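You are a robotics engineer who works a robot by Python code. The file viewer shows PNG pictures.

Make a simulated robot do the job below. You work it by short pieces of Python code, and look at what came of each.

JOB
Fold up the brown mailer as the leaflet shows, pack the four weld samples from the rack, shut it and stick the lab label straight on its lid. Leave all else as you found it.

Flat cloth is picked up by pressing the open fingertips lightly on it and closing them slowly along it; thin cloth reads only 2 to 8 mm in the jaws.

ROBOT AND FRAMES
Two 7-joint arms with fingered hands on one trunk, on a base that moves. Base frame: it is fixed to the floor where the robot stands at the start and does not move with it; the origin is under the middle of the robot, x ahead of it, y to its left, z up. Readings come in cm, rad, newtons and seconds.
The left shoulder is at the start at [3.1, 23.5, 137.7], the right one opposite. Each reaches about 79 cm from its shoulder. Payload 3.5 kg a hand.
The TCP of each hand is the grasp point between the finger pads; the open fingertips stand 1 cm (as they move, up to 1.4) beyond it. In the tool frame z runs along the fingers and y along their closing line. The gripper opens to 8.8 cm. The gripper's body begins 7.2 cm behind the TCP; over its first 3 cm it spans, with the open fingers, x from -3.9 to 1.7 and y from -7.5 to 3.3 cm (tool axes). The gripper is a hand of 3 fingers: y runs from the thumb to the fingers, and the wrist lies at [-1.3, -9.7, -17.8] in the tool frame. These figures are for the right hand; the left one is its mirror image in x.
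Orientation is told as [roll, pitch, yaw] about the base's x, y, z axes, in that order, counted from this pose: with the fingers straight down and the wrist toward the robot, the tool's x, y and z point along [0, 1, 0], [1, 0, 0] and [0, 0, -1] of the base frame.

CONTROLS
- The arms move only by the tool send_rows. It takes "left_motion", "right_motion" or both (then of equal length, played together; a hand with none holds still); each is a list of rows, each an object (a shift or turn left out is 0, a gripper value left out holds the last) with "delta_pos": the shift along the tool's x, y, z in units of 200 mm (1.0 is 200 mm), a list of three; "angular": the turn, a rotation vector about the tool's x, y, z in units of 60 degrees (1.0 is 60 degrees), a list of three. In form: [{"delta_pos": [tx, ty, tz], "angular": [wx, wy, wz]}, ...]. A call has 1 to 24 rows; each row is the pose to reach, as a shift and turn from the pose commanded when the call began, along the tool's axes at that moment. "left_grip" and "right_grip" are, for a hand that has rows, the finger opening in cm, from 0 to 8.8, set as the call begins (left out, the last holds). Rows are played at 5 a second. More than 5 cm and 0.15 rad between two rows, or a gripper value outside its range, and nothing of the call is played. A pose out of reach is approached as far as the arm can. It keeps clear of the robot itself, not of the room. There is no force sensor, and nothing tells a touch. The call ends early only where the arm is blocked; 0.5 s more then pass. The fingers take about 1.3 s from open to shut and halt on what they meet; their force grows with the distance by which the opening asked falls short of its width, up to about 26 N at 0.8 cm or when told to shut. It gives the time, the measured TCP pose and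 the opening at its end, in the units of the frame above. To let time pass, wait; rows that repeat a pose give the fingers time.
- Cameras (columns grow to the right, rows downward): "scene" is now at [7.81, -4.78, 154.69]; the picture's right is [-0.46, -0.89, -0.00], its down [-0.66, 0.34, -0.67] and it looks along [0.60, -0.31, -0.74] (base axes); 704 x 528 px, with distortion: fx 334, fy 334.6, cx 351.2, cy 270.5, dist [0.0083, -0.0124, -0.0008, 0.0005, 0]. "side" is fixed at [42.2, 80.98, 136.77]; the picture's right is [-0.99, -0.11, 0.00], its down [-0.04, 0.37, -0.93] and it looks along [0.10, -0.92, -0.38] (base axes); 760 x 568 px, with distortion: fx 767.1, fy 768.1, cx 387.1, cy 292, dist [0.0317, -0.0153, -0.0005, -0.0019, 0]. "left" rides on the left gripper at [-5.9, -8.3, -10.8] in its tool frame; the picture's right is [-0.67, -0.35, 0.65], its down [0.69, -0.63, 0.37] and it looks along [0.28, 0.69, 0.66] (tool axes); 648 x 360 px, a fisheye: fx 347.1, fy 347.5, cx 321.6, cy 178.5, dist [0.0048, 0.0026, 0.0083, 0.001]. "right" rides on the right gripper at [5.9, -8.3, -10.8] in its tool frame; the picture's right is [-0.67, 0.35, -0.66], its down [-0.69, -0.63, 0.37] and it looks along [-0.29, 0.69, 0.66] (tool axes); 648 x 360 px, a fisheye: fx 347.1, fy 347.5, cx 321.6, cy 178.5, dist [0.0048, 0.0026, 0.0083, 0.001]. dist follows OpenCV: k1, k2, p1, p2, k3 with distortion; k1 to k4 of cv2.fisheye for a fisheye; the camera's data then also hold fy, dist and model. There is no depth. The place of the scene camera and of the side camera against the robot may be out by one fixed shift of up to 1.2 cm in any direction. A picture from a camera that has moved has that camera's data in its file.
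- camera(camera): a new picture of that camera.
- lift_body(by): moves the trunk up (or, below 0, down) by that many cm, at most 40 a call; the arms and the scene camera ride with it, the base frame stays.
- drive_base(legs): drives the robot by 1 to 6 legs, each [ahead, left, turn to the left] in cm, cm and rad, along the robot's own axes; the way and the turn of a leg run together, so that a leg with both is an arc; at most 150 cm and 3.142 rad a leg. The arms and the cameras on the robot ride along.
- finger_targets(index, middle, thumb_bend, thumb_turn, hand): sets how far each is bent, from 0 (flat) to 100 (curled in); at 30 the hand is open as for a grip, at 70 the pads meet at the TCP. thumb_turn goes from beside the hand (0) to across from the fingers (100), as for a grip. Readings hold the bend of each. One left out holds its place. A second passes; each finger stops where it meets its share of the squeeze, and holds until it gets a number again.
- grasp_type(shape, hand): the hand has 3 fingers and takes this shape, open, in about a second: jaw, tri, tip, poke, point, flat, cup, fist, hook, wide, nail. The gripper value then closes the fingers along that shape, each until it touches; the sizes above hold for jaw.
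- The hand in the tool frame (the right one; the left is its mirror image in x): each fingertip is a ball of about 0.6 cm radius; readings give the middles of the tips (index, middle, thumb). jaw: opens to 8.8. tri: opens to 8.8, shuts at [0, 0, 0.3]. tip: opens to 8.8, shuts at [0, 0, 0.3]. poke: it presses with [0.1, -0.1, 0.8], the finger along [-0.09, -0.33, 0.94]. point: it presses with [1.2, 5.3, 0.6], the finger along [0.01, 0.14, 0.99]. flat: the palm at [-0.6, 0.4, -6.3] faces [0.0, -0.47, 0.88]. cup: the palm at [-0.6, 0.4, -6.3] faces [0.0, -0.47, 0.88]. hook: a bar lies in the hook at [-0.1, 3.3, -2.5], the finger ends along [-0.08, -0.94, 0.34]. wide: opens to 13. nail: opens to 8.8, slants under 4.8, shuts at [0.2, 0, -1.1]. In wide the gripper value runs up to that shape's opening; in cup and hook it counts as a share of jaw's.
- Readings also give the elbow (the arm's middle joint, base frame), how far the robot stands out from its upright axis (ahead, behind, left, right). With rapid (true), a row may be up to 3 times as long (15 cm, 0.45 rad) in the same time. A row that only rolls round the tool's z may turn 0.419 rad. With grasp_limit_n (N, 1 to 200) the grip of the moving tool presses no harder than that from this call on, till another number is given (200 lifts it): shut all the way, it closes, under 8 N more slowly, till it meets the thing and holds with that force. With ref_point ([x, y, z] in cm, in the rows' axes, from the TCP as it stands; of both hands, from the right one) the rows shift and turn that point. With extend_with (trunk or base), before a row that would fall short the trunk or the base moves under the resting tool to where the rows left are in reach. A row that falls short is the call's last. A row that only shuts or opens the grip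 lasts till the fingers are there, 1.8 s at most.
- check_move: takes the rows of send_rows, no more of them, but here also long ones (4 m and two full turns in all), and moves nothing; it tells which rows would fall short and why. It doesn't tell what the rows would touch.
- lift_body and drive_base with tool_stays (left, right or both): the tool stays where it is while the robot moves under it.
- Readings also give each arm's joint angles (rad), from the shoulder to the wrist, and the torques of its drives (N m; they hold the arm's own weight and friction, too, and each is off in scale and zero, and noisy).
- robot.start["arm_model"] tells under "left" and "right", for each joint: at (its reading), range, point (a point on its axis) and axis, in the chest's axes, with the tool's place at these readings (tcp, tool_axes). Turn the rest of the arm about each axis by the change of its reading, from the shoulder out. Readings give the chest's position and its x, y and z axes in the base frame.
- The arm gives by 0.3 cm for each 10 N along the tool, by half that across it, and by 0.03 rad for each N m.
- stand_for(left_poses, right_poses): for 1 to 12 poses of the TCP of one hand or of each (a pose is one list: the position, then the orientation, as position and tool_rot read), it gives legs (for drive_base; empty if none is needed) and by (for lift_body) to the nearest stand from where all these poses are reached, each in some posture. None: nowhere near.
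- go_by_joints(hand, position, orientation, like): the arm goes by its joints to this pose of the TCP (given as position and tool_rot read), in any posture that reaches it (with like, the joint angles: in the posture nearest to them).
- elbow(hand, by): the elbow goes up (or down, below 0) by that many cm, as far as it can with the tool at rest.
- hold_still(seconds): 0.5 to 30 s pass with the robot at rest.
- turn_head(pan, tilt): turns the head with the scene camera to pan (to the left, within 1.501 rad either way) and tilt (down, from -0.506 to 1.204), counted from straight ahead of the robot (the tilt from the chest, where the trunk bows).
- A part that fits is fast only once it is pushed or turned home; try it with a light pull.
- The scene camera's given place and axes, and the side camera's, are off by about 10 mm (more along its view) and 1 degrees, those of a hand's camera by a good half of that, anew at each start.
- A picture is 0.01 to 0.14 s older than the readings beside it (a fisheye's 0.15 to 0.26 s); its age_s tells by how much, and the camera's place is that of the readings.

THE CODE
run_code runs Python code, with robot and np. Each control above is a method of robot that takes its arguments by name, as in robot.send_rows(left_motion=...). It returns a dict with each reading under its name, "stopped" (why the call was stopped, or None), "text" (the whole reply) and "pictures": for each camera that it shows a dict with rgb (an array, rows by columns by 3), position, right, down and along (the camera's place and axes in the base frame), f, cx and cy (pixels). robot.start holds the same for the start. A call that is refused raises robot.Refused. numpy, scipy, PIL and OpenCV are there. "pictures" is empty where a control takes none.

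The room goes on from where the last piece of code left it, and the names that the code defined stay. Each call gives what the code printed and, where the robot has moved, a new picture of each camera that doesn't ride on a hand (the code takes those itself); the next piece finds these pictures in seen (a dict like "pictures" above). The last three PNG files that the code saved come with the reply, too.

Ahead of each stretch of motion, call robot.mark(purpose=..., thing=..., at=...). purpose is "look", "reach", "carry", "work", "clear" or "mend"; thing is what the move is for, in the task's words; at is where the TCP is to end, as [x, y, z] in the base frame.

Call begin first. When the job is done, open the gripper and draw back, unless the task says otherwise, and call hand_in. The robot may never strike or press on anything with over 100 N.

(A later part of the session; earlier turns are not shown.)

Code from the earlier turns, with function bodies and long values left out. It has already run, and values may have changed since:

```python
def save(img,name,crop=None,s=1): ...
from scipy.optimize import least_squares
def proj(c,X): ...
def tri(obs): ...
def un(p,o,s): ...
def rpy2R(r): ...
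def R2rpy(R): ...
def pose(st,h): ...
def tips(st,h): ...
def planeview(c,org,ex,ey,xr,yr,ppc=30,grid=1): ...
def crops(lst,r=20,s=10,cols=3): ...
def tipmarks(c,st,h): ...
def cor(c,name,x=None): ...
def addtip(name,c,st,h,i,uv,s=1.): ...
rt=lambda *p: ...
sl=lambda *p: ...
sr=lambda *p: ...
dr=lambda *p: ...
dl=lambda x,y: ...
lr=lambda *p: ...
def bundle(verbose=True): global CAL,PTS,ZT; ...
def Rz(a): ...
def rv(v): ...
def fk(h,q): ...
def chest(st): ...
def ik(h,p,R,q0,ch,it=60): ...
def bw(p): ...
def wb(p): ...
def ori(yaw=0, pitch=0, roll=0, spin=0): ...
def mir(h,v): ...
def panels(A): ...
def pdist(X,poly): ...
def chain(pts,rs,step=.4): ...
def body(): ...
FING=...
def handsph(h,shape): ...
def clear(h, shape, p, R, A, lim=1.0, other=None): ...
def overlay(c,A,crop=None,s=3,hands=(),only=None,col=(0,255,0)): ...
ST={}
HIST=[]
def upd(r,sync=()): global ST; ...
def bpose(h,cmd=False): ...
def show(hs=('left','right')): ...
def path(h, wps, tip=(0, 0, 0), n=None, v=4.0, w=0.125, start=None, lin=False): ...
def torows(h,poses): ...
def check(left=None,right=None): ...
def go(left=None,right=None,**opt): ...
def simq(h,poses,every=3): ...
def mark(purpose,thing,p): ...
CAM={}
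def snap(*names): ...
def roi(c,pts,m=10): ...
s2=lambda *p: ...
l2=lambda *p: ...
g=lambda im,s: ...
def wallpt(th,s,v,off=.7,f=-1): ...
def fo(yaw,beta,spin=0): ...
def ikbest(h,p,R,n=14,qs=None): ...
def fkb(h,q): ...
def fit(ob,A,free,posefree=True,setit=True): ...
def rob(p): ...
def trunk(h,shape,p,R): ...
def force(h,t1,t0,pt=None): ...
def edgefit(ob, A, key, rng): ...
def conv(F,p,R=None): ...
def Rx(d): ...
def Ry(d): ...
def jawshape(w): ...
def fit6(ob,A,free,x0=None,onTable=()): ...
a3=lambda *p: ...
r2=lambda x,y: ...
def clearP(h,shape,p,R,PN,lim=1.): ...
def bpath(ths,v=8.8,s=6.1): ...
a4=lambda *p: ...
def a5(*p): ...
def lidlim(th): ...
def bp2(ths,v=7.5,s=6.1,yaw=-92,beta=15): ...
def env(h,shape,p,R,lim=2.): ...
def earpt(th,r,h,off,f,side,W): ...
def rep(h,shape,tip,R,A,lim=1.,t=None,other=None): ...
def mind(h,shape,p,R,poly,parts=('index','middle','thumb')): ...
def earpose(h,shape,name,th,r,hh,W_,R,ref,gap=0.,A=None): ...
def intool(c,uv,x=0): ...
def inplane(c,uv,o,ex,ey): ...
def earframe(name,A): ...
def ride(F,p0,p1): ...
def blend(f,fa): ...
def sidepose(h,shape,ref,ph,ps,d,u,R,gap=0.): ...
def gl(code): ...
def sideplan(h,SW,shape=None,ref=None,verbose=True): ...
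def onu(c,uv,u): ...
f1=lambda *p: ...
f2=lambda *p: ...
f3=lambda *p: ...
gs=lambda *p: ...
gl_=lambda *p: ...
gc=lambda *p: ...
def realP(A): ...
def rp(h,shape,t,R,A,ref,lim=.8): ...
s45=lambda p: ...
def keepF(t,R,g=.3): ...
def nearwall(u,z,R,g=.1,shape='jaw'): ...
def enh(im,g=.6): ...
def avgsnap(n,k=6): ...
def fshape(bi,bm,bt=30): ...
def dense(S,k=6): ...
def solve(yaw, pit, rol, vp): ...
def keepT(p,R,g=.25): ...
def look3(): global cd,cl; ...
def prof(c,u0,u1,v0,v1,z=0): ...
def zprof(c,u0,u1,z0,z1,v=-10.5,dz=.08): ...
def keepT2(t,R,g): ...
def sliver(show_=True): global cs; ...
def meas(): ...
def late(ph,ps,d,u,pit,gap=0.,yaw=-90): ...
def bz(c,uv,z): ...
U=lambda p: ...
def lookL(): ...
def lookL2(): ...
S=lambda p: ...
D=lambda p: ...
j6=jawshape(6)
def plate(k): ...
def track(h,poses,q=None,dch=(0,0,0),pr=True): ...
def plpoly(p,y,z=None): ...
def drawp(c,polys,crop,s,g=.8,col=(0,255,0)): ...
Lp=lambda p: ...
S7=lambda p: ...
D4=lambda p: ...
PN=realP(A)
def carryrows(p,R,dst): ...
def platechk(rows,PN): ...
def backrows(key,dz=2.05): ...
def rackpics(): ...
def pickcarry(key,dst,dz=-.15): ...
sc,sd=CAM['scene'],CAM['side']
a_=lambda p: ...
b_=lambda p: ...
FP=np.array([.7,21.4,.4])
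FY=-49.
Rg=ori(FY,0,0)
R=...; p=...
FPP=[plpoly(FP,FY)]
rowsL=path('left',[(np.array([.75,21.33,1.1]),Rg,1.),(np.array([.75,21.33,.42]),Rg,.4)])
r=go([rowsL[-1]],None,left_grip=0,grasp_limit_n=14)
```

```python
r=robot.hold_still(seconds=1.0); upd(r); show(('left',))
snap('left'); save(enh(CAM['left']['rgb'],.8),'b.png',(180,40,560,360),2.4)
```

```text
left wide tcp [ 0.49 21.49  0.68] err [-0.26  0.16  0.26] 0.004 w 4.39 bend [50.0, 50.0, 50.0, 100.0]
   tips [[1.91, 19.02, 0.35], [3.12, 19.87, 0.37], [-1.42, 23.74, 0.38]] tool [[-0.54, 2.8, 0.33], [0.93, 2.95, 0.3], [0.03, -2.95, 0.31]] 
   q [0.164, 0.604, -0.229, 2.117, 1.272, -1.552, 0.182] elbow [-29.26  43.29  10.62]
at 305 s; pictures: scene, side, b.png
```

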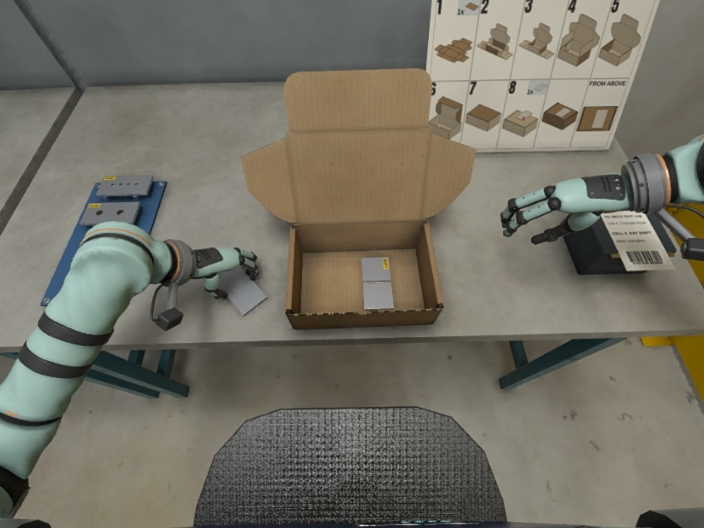

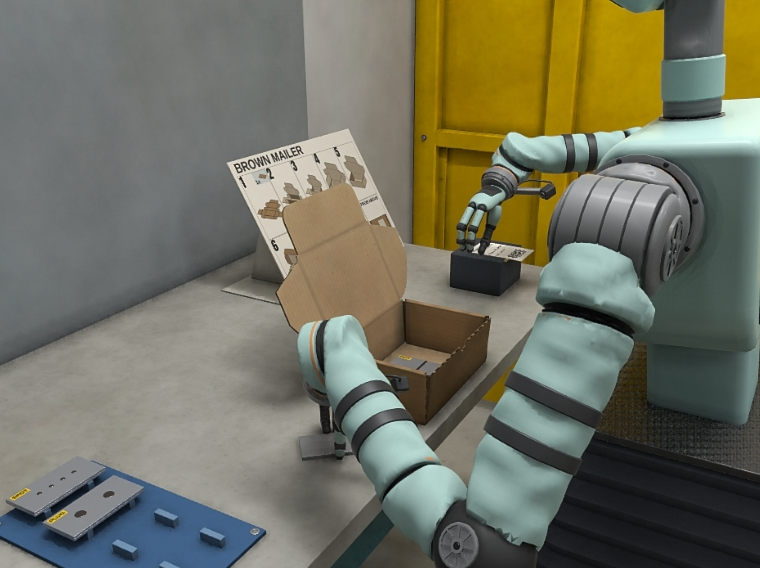

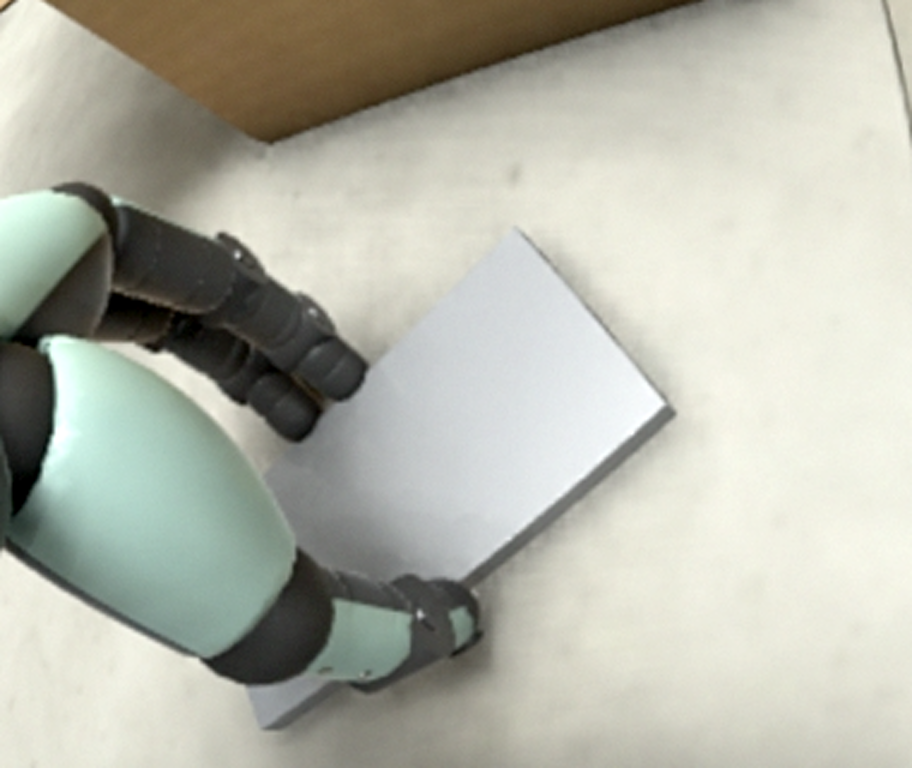

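```python
p,R=bpose('left',True)
rowsL=[(p+[0,0,z],R) for z in (.35,.8,1.25,1.55)]
r=go(rowsL,None); show(('left',))
snap('left','side'); save(enh(CAM['left']['rgb'],.8),'a.png',(180,40,560,360),2.4); save(enh(CAM['side']['rgb'],.8),'b.png',(280,390,400,480),8)
```

```text
left wide tcp [ 0.62 21.39  1.97] err [-0.13  0.06  0.  ] 0.006 w 3.43 bend [55.0, 53.0, 55.0, 100.0]
   tips [[1.76, 19.39, 1.65], [2.96, 20.09, 1.71], [-0.94, 23.18, 1.81]] tool [[-0.44, 2.27, 0.31], [0.93, 2.52, 0.25], [-0.01, -2.37, 0.17]] 
   q [0.183, 0.63, -0.227, 2.149, 1.304, -1.587, 0.234] elbow [-28.35  44.04  11.26]
at 306 s; pictures: scene, side, a.png, b.png
```

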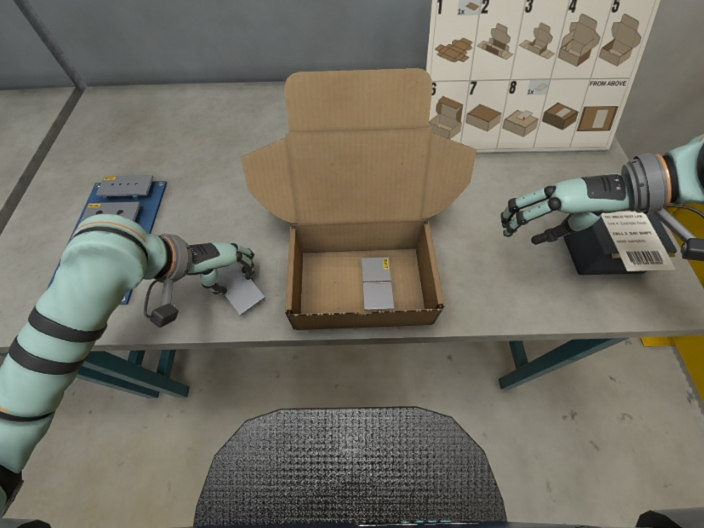

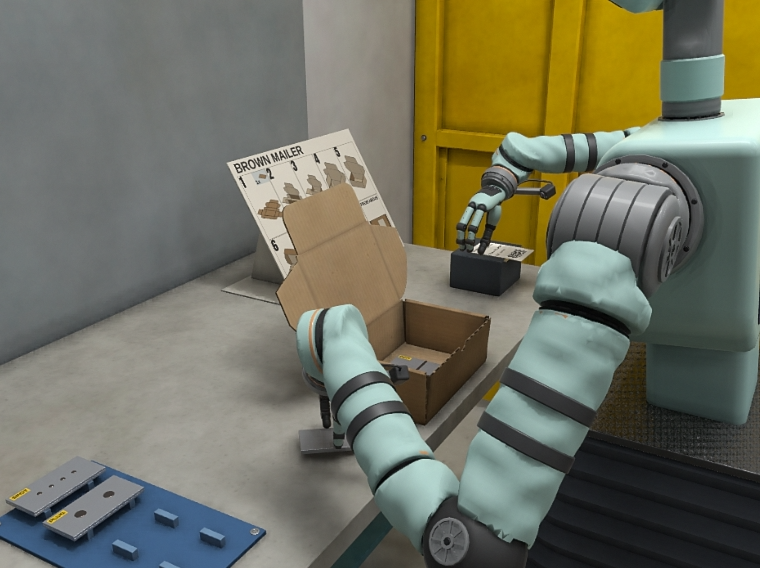

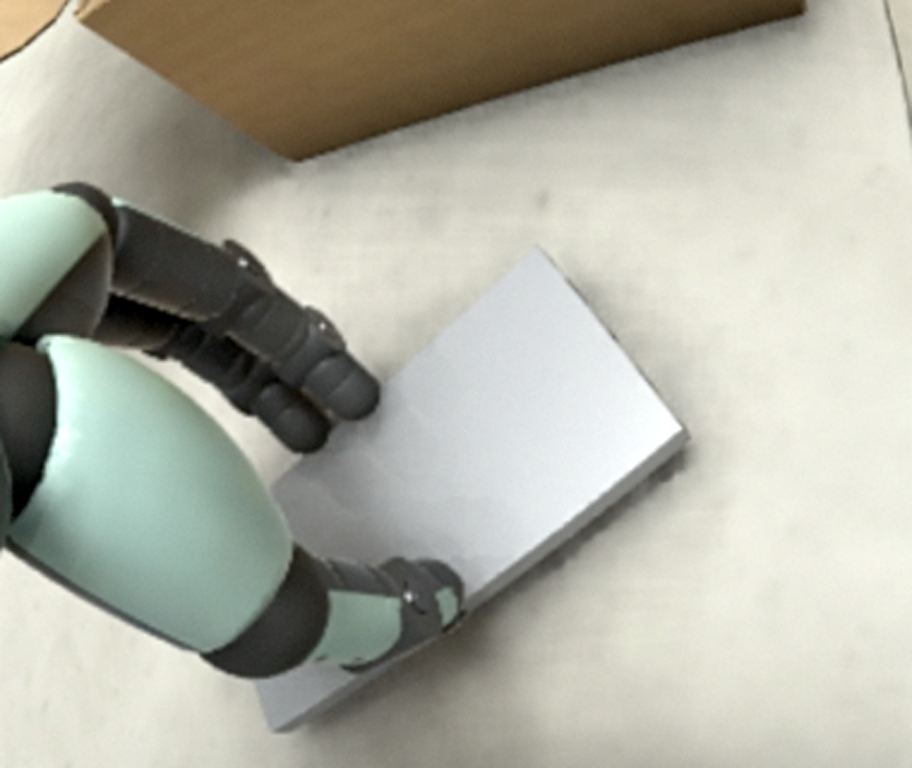

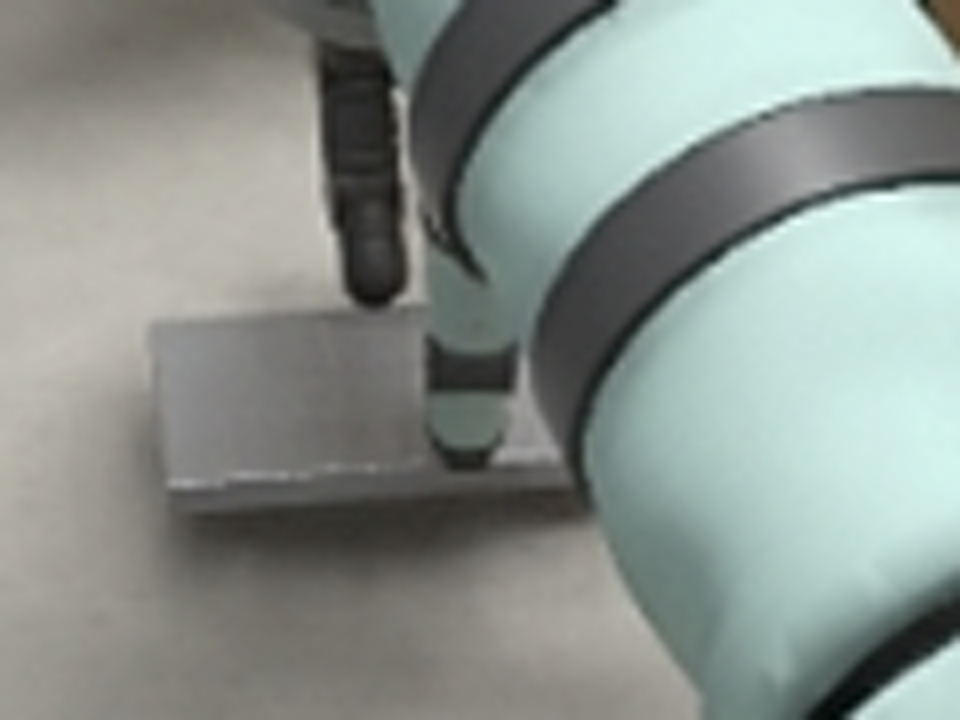

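```python
import time
time.sleep(.6)
snap('left','side','scene'); save(enh(CAM['left']['rgb'],.8),'a.png',(180,40,560,360),2.4); save(enh(CAM['side']['rgb'],.8),'b.png',(280,390,400,480),8)
```

```text
at 306 s; pictures: a.png, b.png
```

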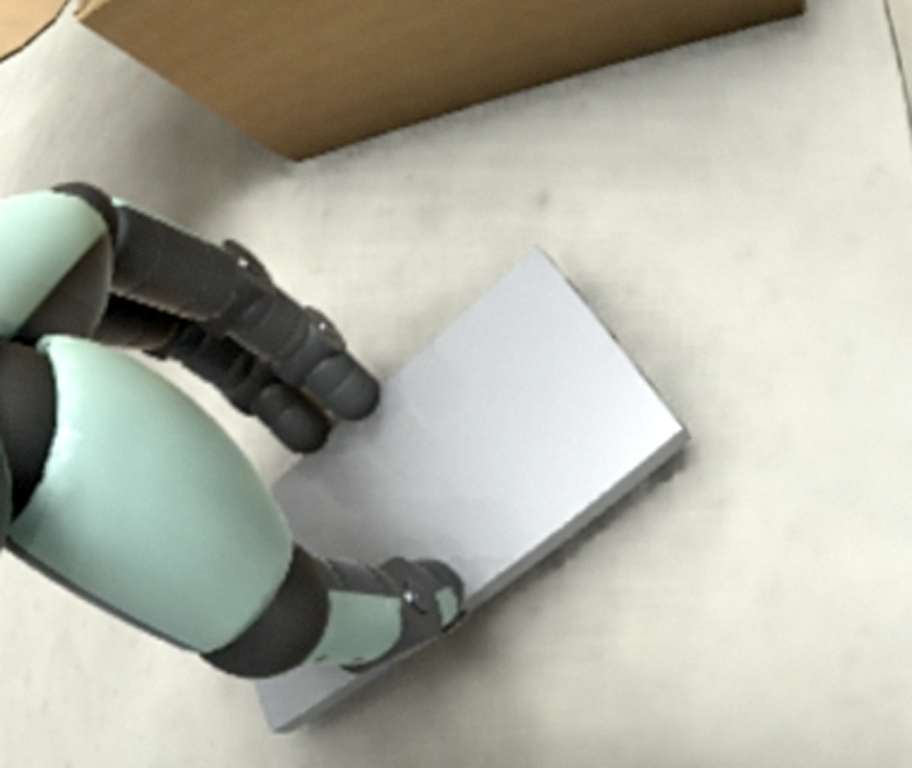

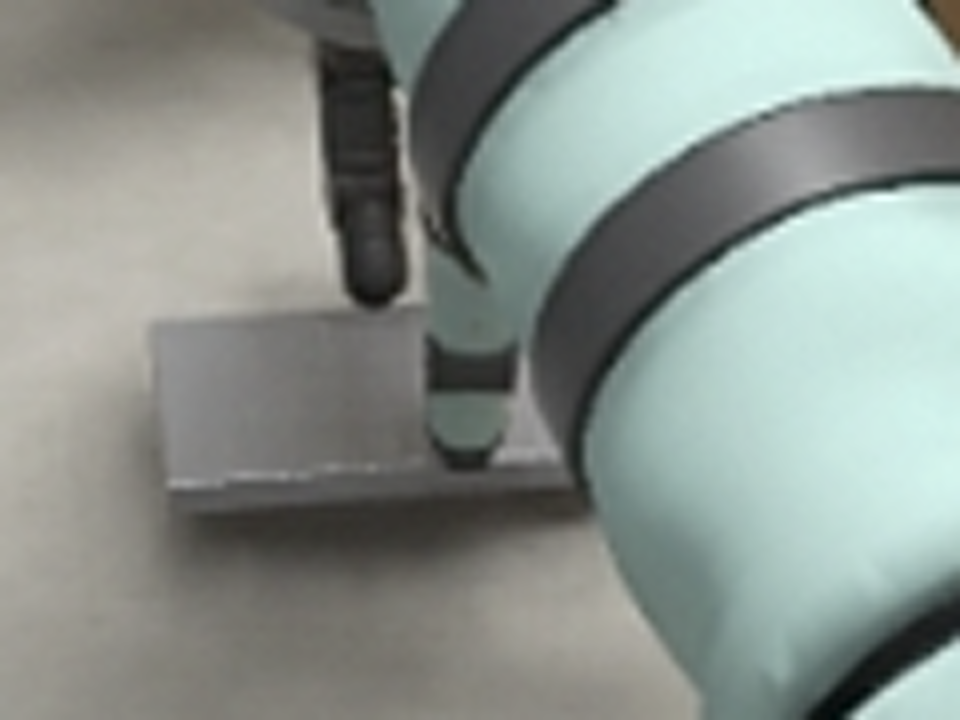

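```python
avgsnap('left',4); I0=CAM['left']['rgb'].copy()
r=robot.hold_still(seconds=1.5); upd(r); show(('left',))
avgsnap('left',4); I1=CAM['left']['rgb'].copy(); snap('side')
im=np.dstack([enh(I0,.8).mean(2),enh(I1,.8).mean(2),enh(I1,.8).mean(2)]).astype(np.uint8)
save(im,'a.png',(260,110,490,360),4); save(enh(CAM['side']['rgb'],.8),'b.png',(280,390,400,480),8)
```

```text
left wide tcp [ 0.62 21.39  1.96] err [-0.13  0.06 -0.01] 0.006 w 3.42 bend [55.0, 53.0, 55.0, 100.0]
   tips [[1.76, 19.39, 1.64], [2.96, 20.09, 1.7], [-0.94, 23.18, 1.8]] tool [[-0.44, 2.27, 0.31], [0.93, 2.52, 0.25], [-0.01, -2.37, 0.17]] 
   q [0.183, 0.63, -0.227, 2.147, 1.304, -1.587, 0.234] elbow [-28.35  44.04  11.26]
at 308 s; pictures: scene, side, a.png, b.png
```

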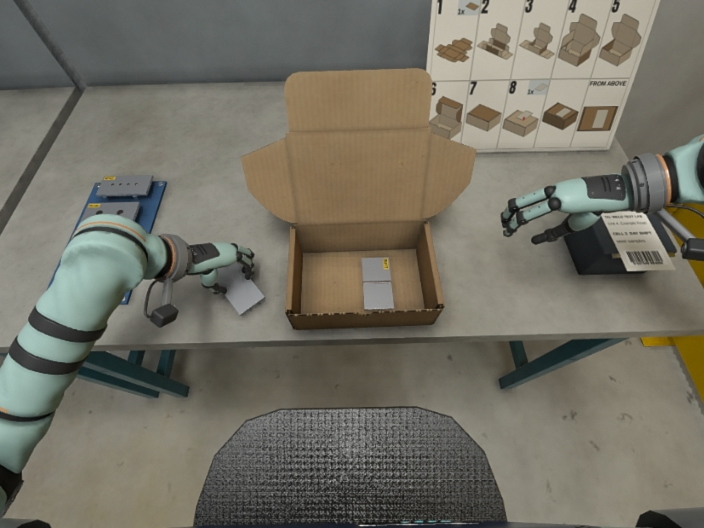

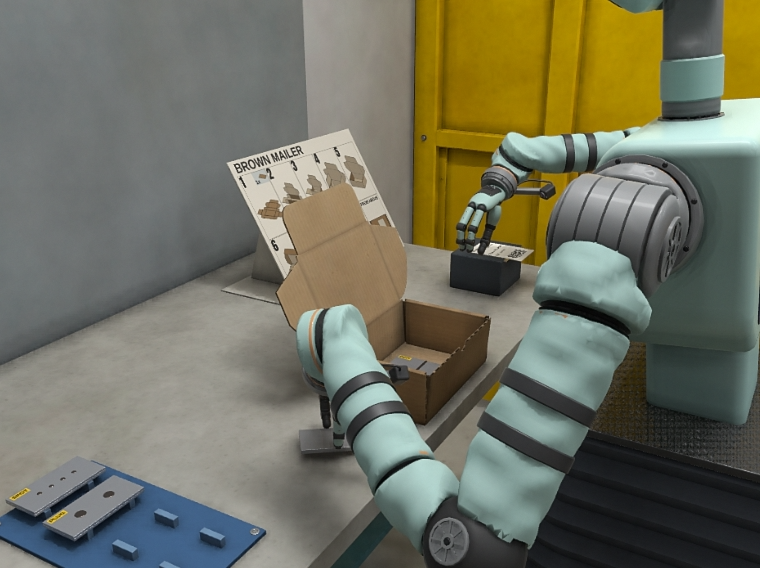

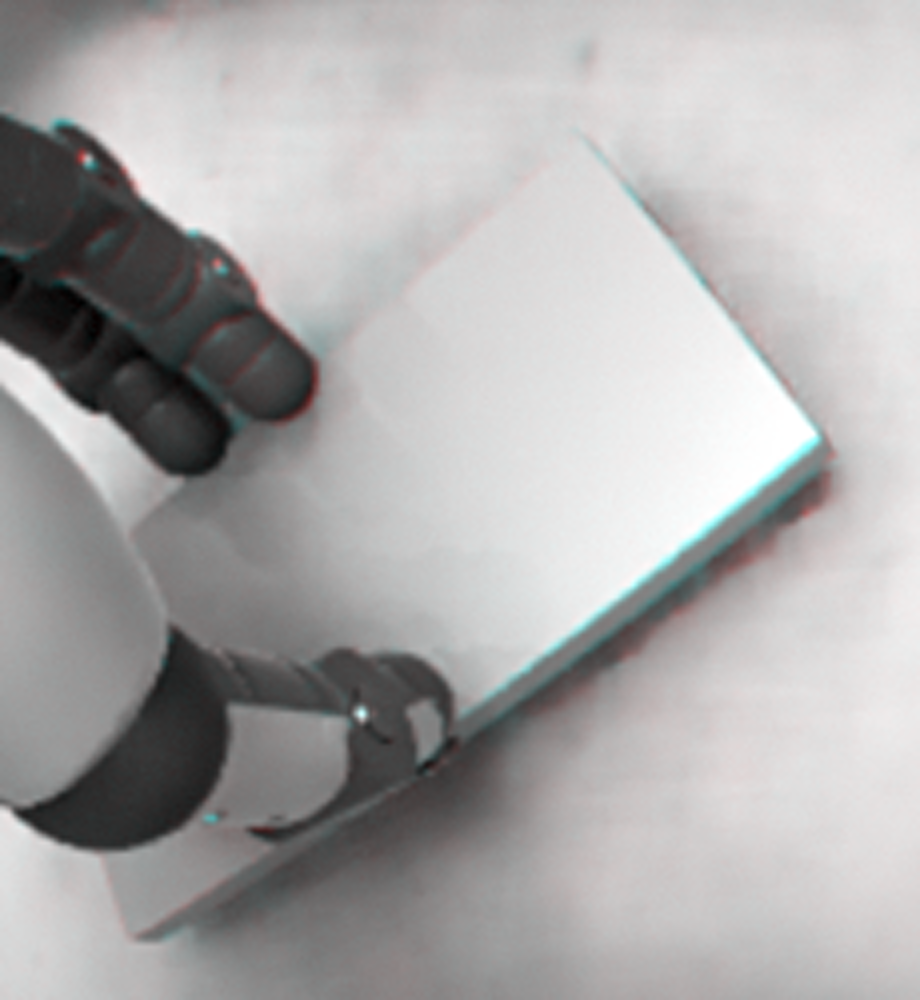

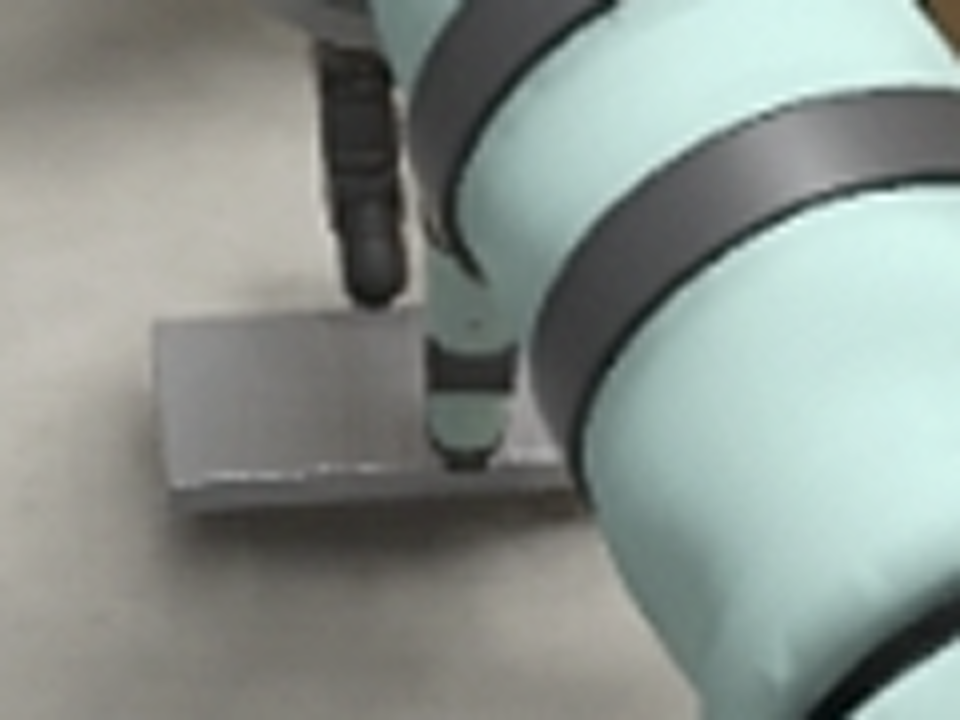

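```python
p,R=bpose('left',True); N=12; rowsL=[]
for i in range(1,N+1):
    s=i/N; s2=s*s*(3-2*s); z=p[2]+(3.45-p[2])*min(1,s*2.2)
    rowsL.append((np.array([p[0]+(1.65-p[0])*s2,p[1]+(47.15-p[1])*s2,z]),ori(FY*(1-s2),0,0)))
rowsL+=[(np.array([1.65,47.15,3.]),ori(0,0,0)),(np.array([1.65,47.15,2.6]),ori(0,0,0))]
check(rowsL,None)
mark('mend','weld sample SEAM',list(rowsL[-1][0]))
r=go(rowsL,None); show(('left',))
snap('left','side'); save(enh(CAM['left']['rgb'],.8),'a.png',(180,40,560,360),2.4); save(CAM['side']['rgb'],'b.png',(90,450,290,568),5)
```

```text
check n=14: every row is in reach
left fingertips at the last pose, as now bent (base frame): [[70.0, 16.5, 82.6], [70.8, 17.7, 82.6], [65.9, 18.7, 82.7]]
left wide tcp [ 1.53 47.47  3.1 ] err [-0.12  0.32  0.5 ] 0.007 w 3.38 bend [55.0, 53.0, 55.0, 100.0]
   tips [[3.7, 46.92, 2.82], [4.06, 48.4, 2.86], [-0.82, 47.51, 2.78]] tool [[-0.55, 2.17, 0.29], [0.93, 2.52, 0.25], [0.03, -2.36, 0.31]] 
   q [-0.091, 0.733, 0.319, 1.983, 1.189, -1.454, 0.469] elbow [-36.57  48.03  14.11]
at 311 s; pictures: scene, side, a.png, b.png
```

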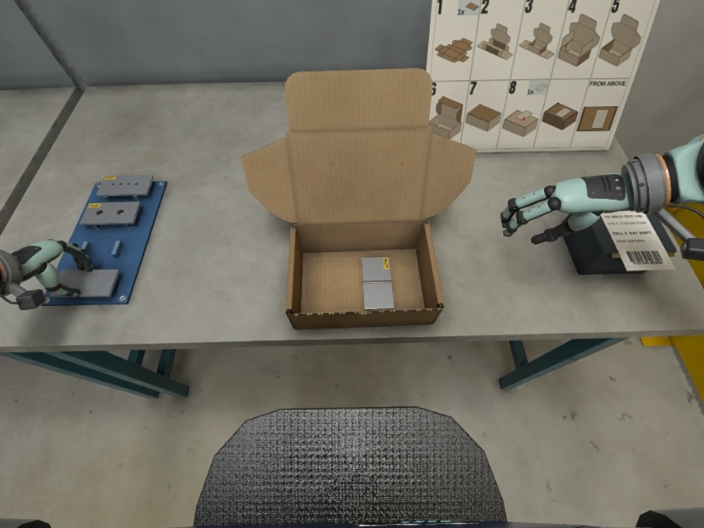

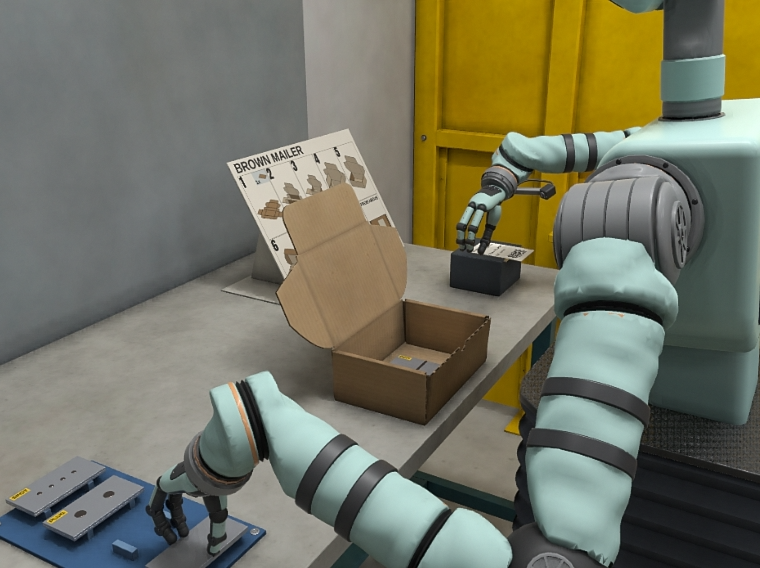

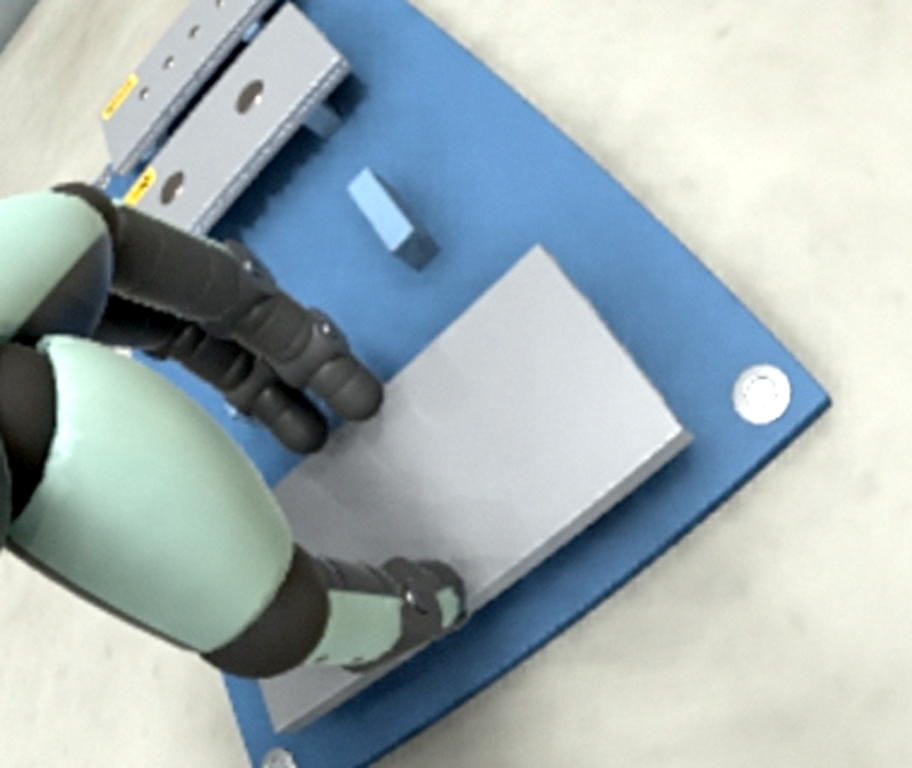

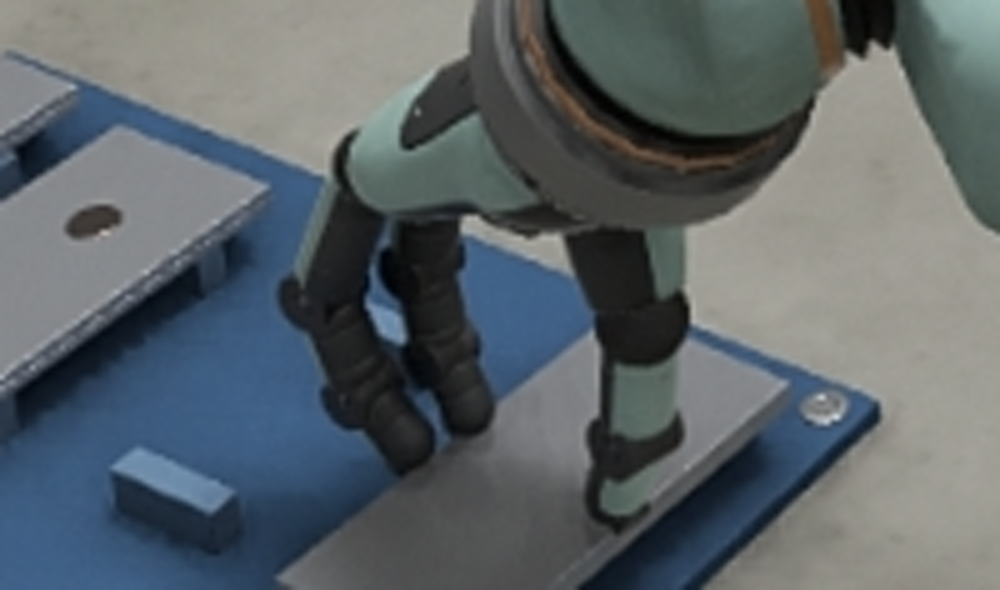

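```python
lc=CAM['left']; pm,Rm=bpose('left')
def platetool(px,s,lc=None,pose=None):
    lc=lc or CAM['left']; pm,Rm=pose or bpose('left')
    uv=np.array([un(p,(180,40),s) for p in px])
    def f(x):
        C=np.array([(-5,2.5,0),(-5,-2.5,0),(5,-2.5,0)])@Rz(x[3]).T+x[:3]
        return (proj(lc,bw(pm+C@Rm.T))-uv).ravel()
    s_=least_squares(f,[0,0,0,0]); return s_.x.round(2),np.abs(s_.fun).max().round(1)
print('now',platetool([(540,244),(683,430),(277,727)],2.4))
print('table',platetool([(517,227),(667,402),(268,722)],2.4))
print('BUTT grip',platetool([(541,245),(711,435),(275,797)],2.6))
print('BUTT end',platetool([(550,257),(715,447),(265,803)],2.6))
print('SEAM first',platetool([(457,209),(600,375),(225,680)],2.2))
```

```text
now (array([-0.11,  0.13,  1.24,  0.05]), np.float64(0.1))
table (array([-0.12,  0.36,  0.9 ,  0.01]), np.float64(0.5))
BUTT grip (array([ 0.03,  0.18,  0.46, -0.01]), np.float64(0.8))
BUTT end (array([ 0.08, -0.  ,  0.36,  0.02]), np.float64(2.0))
SEAM first (array([0.08, 0.03, 0.26, 0.  ]), np.float64(0.5))
at 311 s; pictures: none, as the robot has not moved
```

```python
avgsnap('side',5); avgsnap('scene',5); avgsnap('left',3)
save(enh(CAM['side']['rgb'],.8),'a.png',(130,490,280,568),7); save(enh(CAM['scene']['rgb'],.8),'b.png',(30,230,150,315),8)
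for h_ in HIST[-16:]: print(round(h_['clock'],1),np.round(wb(np.array(h_['left_position'])),2).ravel(),h_['left_joint torques'],h_['stopped'],h_['chest position'])
```

```text
261.8 [-6.04 11.16  0.95] [4.79, 0.54, -1.14, -0.3, -0.4, -0.87, -0.21] None [8.52, -5.72, 116.55]
262.6 [-6.12 11.23  0.87] [2.98, 0.49, -3.78, -0.47, -0.53, -1.45, -0.23] None [8.37, -5.59, 116.6]
267.9 [-0.24 11.15  0.93] [13.06, 4.15, 2.46, -1.98, -0.05, -0.14, -0.07] None [8.85, -5.67, 116.54]
273.8 [-6.69 47.11  8.1 ] [2.47, 9.29, 4.29, 2.82, -0.32, -0.24, -0.04] None [8.73, -5.71, 116.38]
281.3 [ 1.29 47.26  1.89] [3.46, 7.93, 2.92, 4.02, -0.18, 0.23, -0.02] None [14.51, -8.23, 116.63]
282.6 [ 1.27 47.26  1.89] [2.94, 7.69, 3.15, 3.91, -0.19, 0.5, -0.03] None [14.53, -8.23, 116.62]
283.4 [ 1.33 47.41  3.86] [4.33, 8.73, 3.62, 3.99, -0.1, 0.47, 0.0] None [14.54, -8.21, 116.63]
288.3 [ 0.17 -3.19  0.89] [10.04, -0.14, 2.99, 4.49, 0.09, 0.41, -0.04] None [14.64, -8.44, 116.45]
293.5 [ 9.31 48.12  1.99] [6.23, 8.93, 3.36, 3.36, -0.15, 0.35, -0.03] None [14.57, -8.19, 116.59]
294.2 [ 9.28 48.    1.74] [6.21, 9.51, 3.63, 3.47, -0.05, 0.35, 0.01] None [14.59, -8.19, 116.59]
299.5 [0.15 4.48 1.07] [8.68, 1.81, 2.83, 4.01, 0.12, 0.29, -0.04] None [14.56, -8.4, 116.37]
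302.2 [ 0.57 21.39  3.06] [5.44, 4.64, 2.68, 3.83, -0.13, 0.24, 0.04] None [14.59, -8.32, 116.61]
303.2 [ 0.47 21.49  0.63] [3.43, 4.78, 2.21, 1.96, -0.44, -0.31, -0.02] None [14.56, -8.32, 116.62]
303.9 [ 0.5  21.47  0.67] [3.56, 5.87, 1.52, 2.1, -0.23, -0.44, -0.06] None [14.54, -8.36, 116.61]
306.2 [ 0.62 21.39  1.97] [6.62, 4.88, 3.38, 4.2, -0.01, 0.53, -0.03] None [14.63, -8.32, 116.61]
310.7 [ 1.53 47.47  3.1 ] [1.93, 7.04, 1.86, 2.47, 0.16, 0.02, -0.06] None [14.41, -8.2, 116.62]
at 311 s; pictures: a.png, b.png
```

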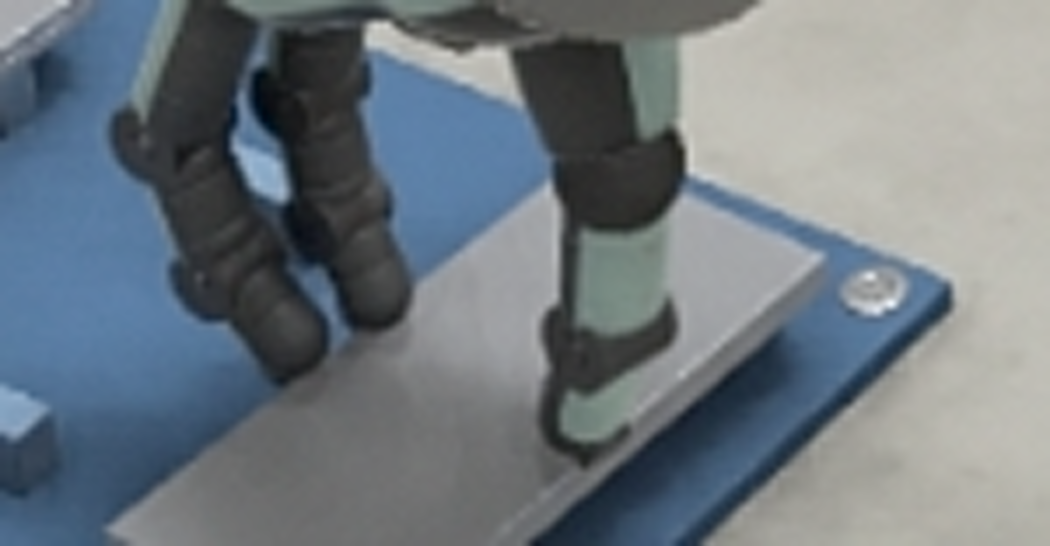

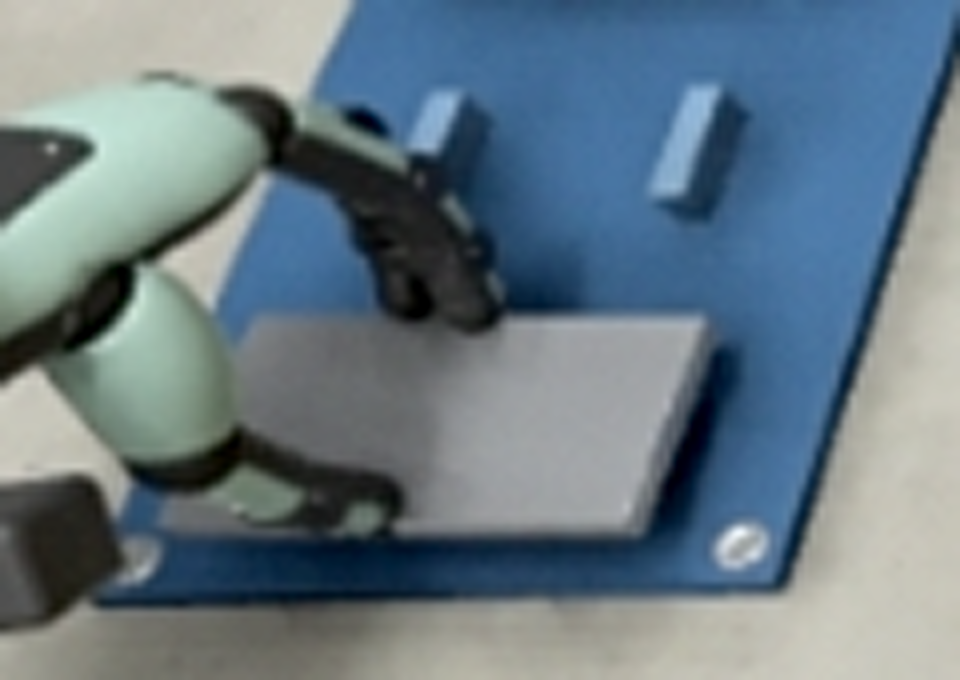

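```python
t=tri([(CAM['side'],un((823,256),(130,490),7)),(CAM['scene'],un((630,527),(30,230),8))]); print('RN',wb(t[0] if isinstance(t,tuple) else t).round(2))
print('RF',bz(CAM['scene'],un((706,317),(30,230),8),2.08).round(2),'LF',bz(CAM['scene'],un((252,317),(30,230),8),2.08).round(2),bz(CAM['side'],un((106,528),(130,490),7),2.08).round(2))
R=ori(-2.3,0,0)
rowsL=[(np.array([1.65,47.2,2.95]),ori(-.5,0,0)),(np.array([1.7,47.25,2.9]),ori(-1.5,0,0)),(np.array([1.7,47.25,2.5]),R),(np.array([1.7,47.25,1.95]),R)]
r=go(rowsL,None,left_grip=6.); show(('left',))
avgsnap('left',2); save(enh(CAM['left']['rgb'],.8),'a.png',(180,40,560,360),2.4); snap('side'); save(enh(CAM['side']['rgb'],.8),'b.png',(130,490,280,568),7)
```

```text
RN [-1.   42.41  2.01]
RF [[ 3.93 42.22  2.08]] LF [[ 4.36 52.22  2.08]] [[ 4.43 52.12  2.08]]
left wide tcp [ 1.53 47.41  2.06] err [-0.17  0.16  0.11] 0.004 w 6.1 bend [42.0, 43.0, 42.0, 99.0]
   tips [[5.16, 46.75, 1.74], [5.27, 48.22, 1.81], [-2.2, 47.59, 1.76]] tool [[-0.51, 3.65, 0.34], [0.96, 3.7, 0.26], [0.03, -3.73, 0.29]] 
   q [-0.089, 0.717, 0.321, 1.951, 1.206, -1.428, 0.391] elbow [-36.29  47.75  13.71]
at 312 s; pictures: scene, side, a.png, b.png
```

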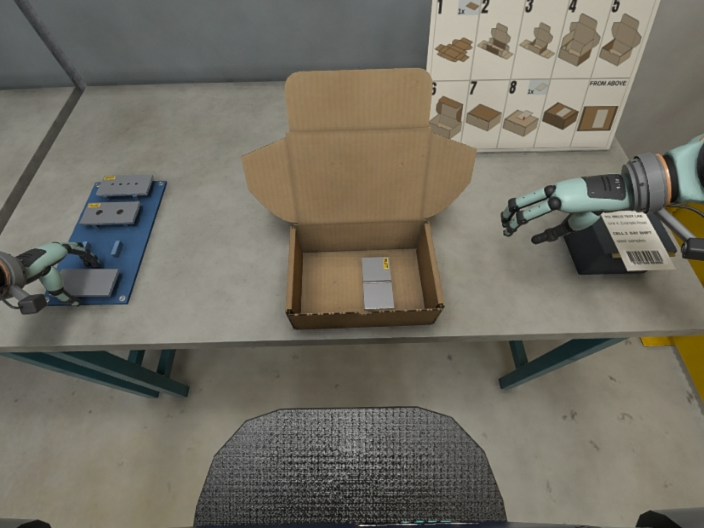

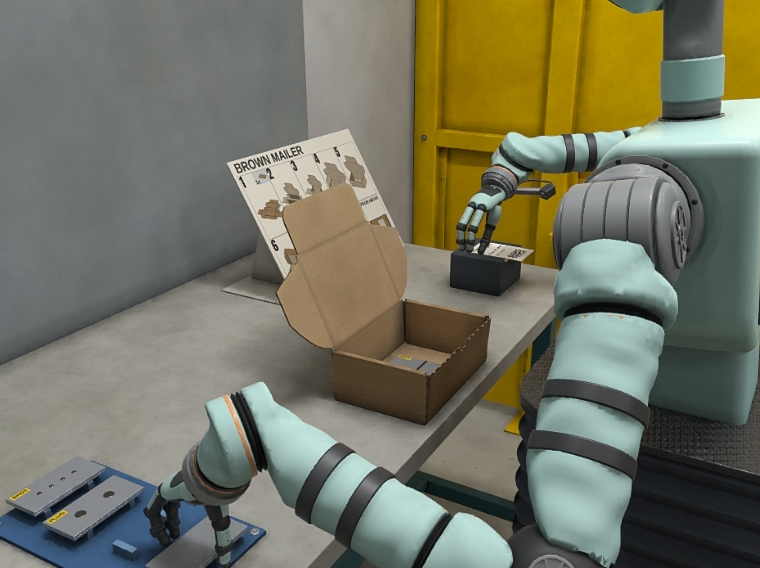

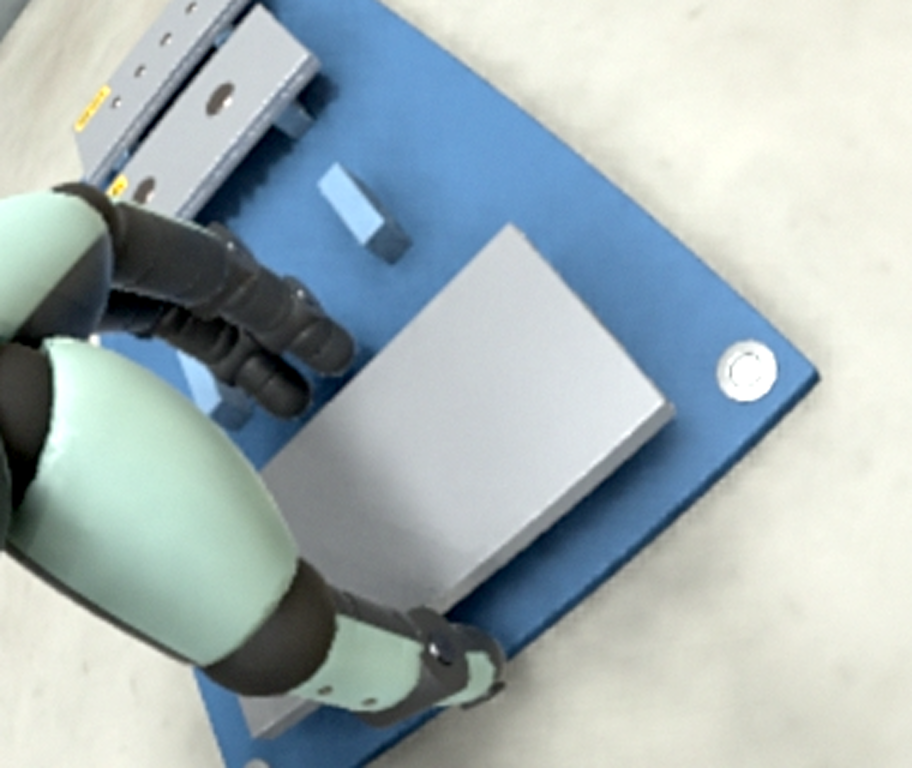

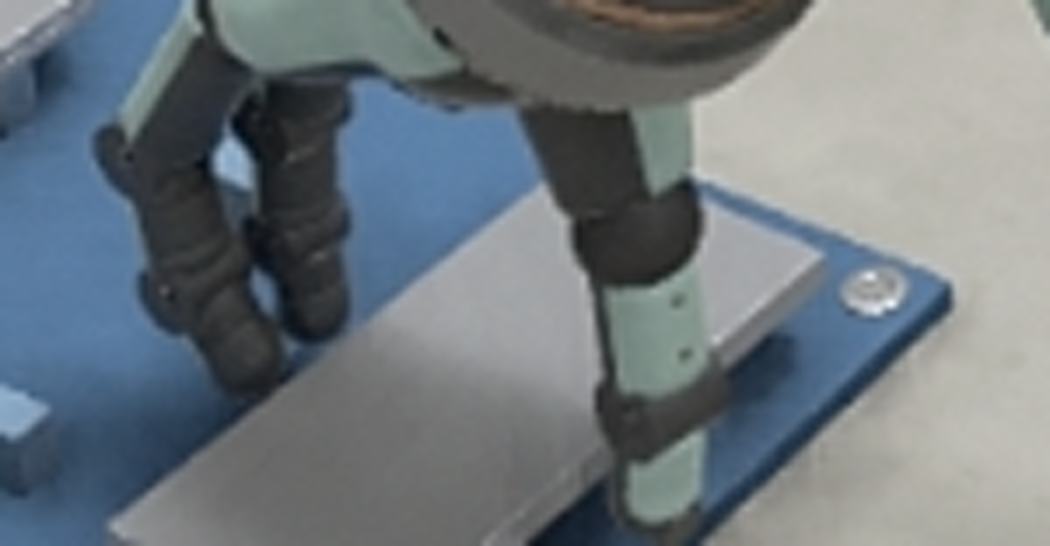

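```python
print('now',platetool([(511,224),(668,402),(254,735)],2.4))
print('SEAM open earlier',platetool([(501,228),(657,409),(246,742)],2.4))
print(ST['left_joint torques'])
```

```text
now (array([0.  , 0.17, 0.33, 0.01]), np.float64(0.6))
SEAM open earlier (array([0.19, 0.13, 0.22, 0.  ]), np.float64(0.3))
[2.64, 8.6, 3.49, 3.55, -0.18, 0.24, 0.02]
at 312 s; pictures: none, as the robot has not moved
```

```python
def closelift(lim=17):
    p,R=bpose('left',True)
    r=go([(p,R)]*7+[(p+[0,0,.6],R),(p+[0,0,1.8],R)],None,left_grip=0,grasp_limit_n=lim); show(('left',))
    avgsnap('left',2); snap('side'); save(enh(CAM['left']['rgb'],.8),'a.png',(180,40,560,360),2.4); save(CAM['side']['rgb'],'b.png',(0,420,290,568),3.6)
    return p,R
mark('carry','weld sample SEAM',[.3,4.3,1.])
pG,RG=closelift()
```

```text
left wide tcp [ 1.54 47.42  3.73] err [-0.16  0.17 -0.02] 0.002 w 4.21 bend [51.0, 50.0, 53.0, 100.0]
   tips [[4.22, 46.8, 3.45], [4.43, 48.18, 3.4], [-1.45, 47.52, 3.43]] tool [[-0.52, 2.7, 0.29], [0.87, 2.85, 0.34], [-0.02, -3.0, 0.29]] 
   q [-0.087, 0.756, 0.333, 1.986, 1.248, -1.471, 0.443] elbow [-36.2   48.5   14.43]
at 316 s; pictures: scene, side, a.png, b.png
```

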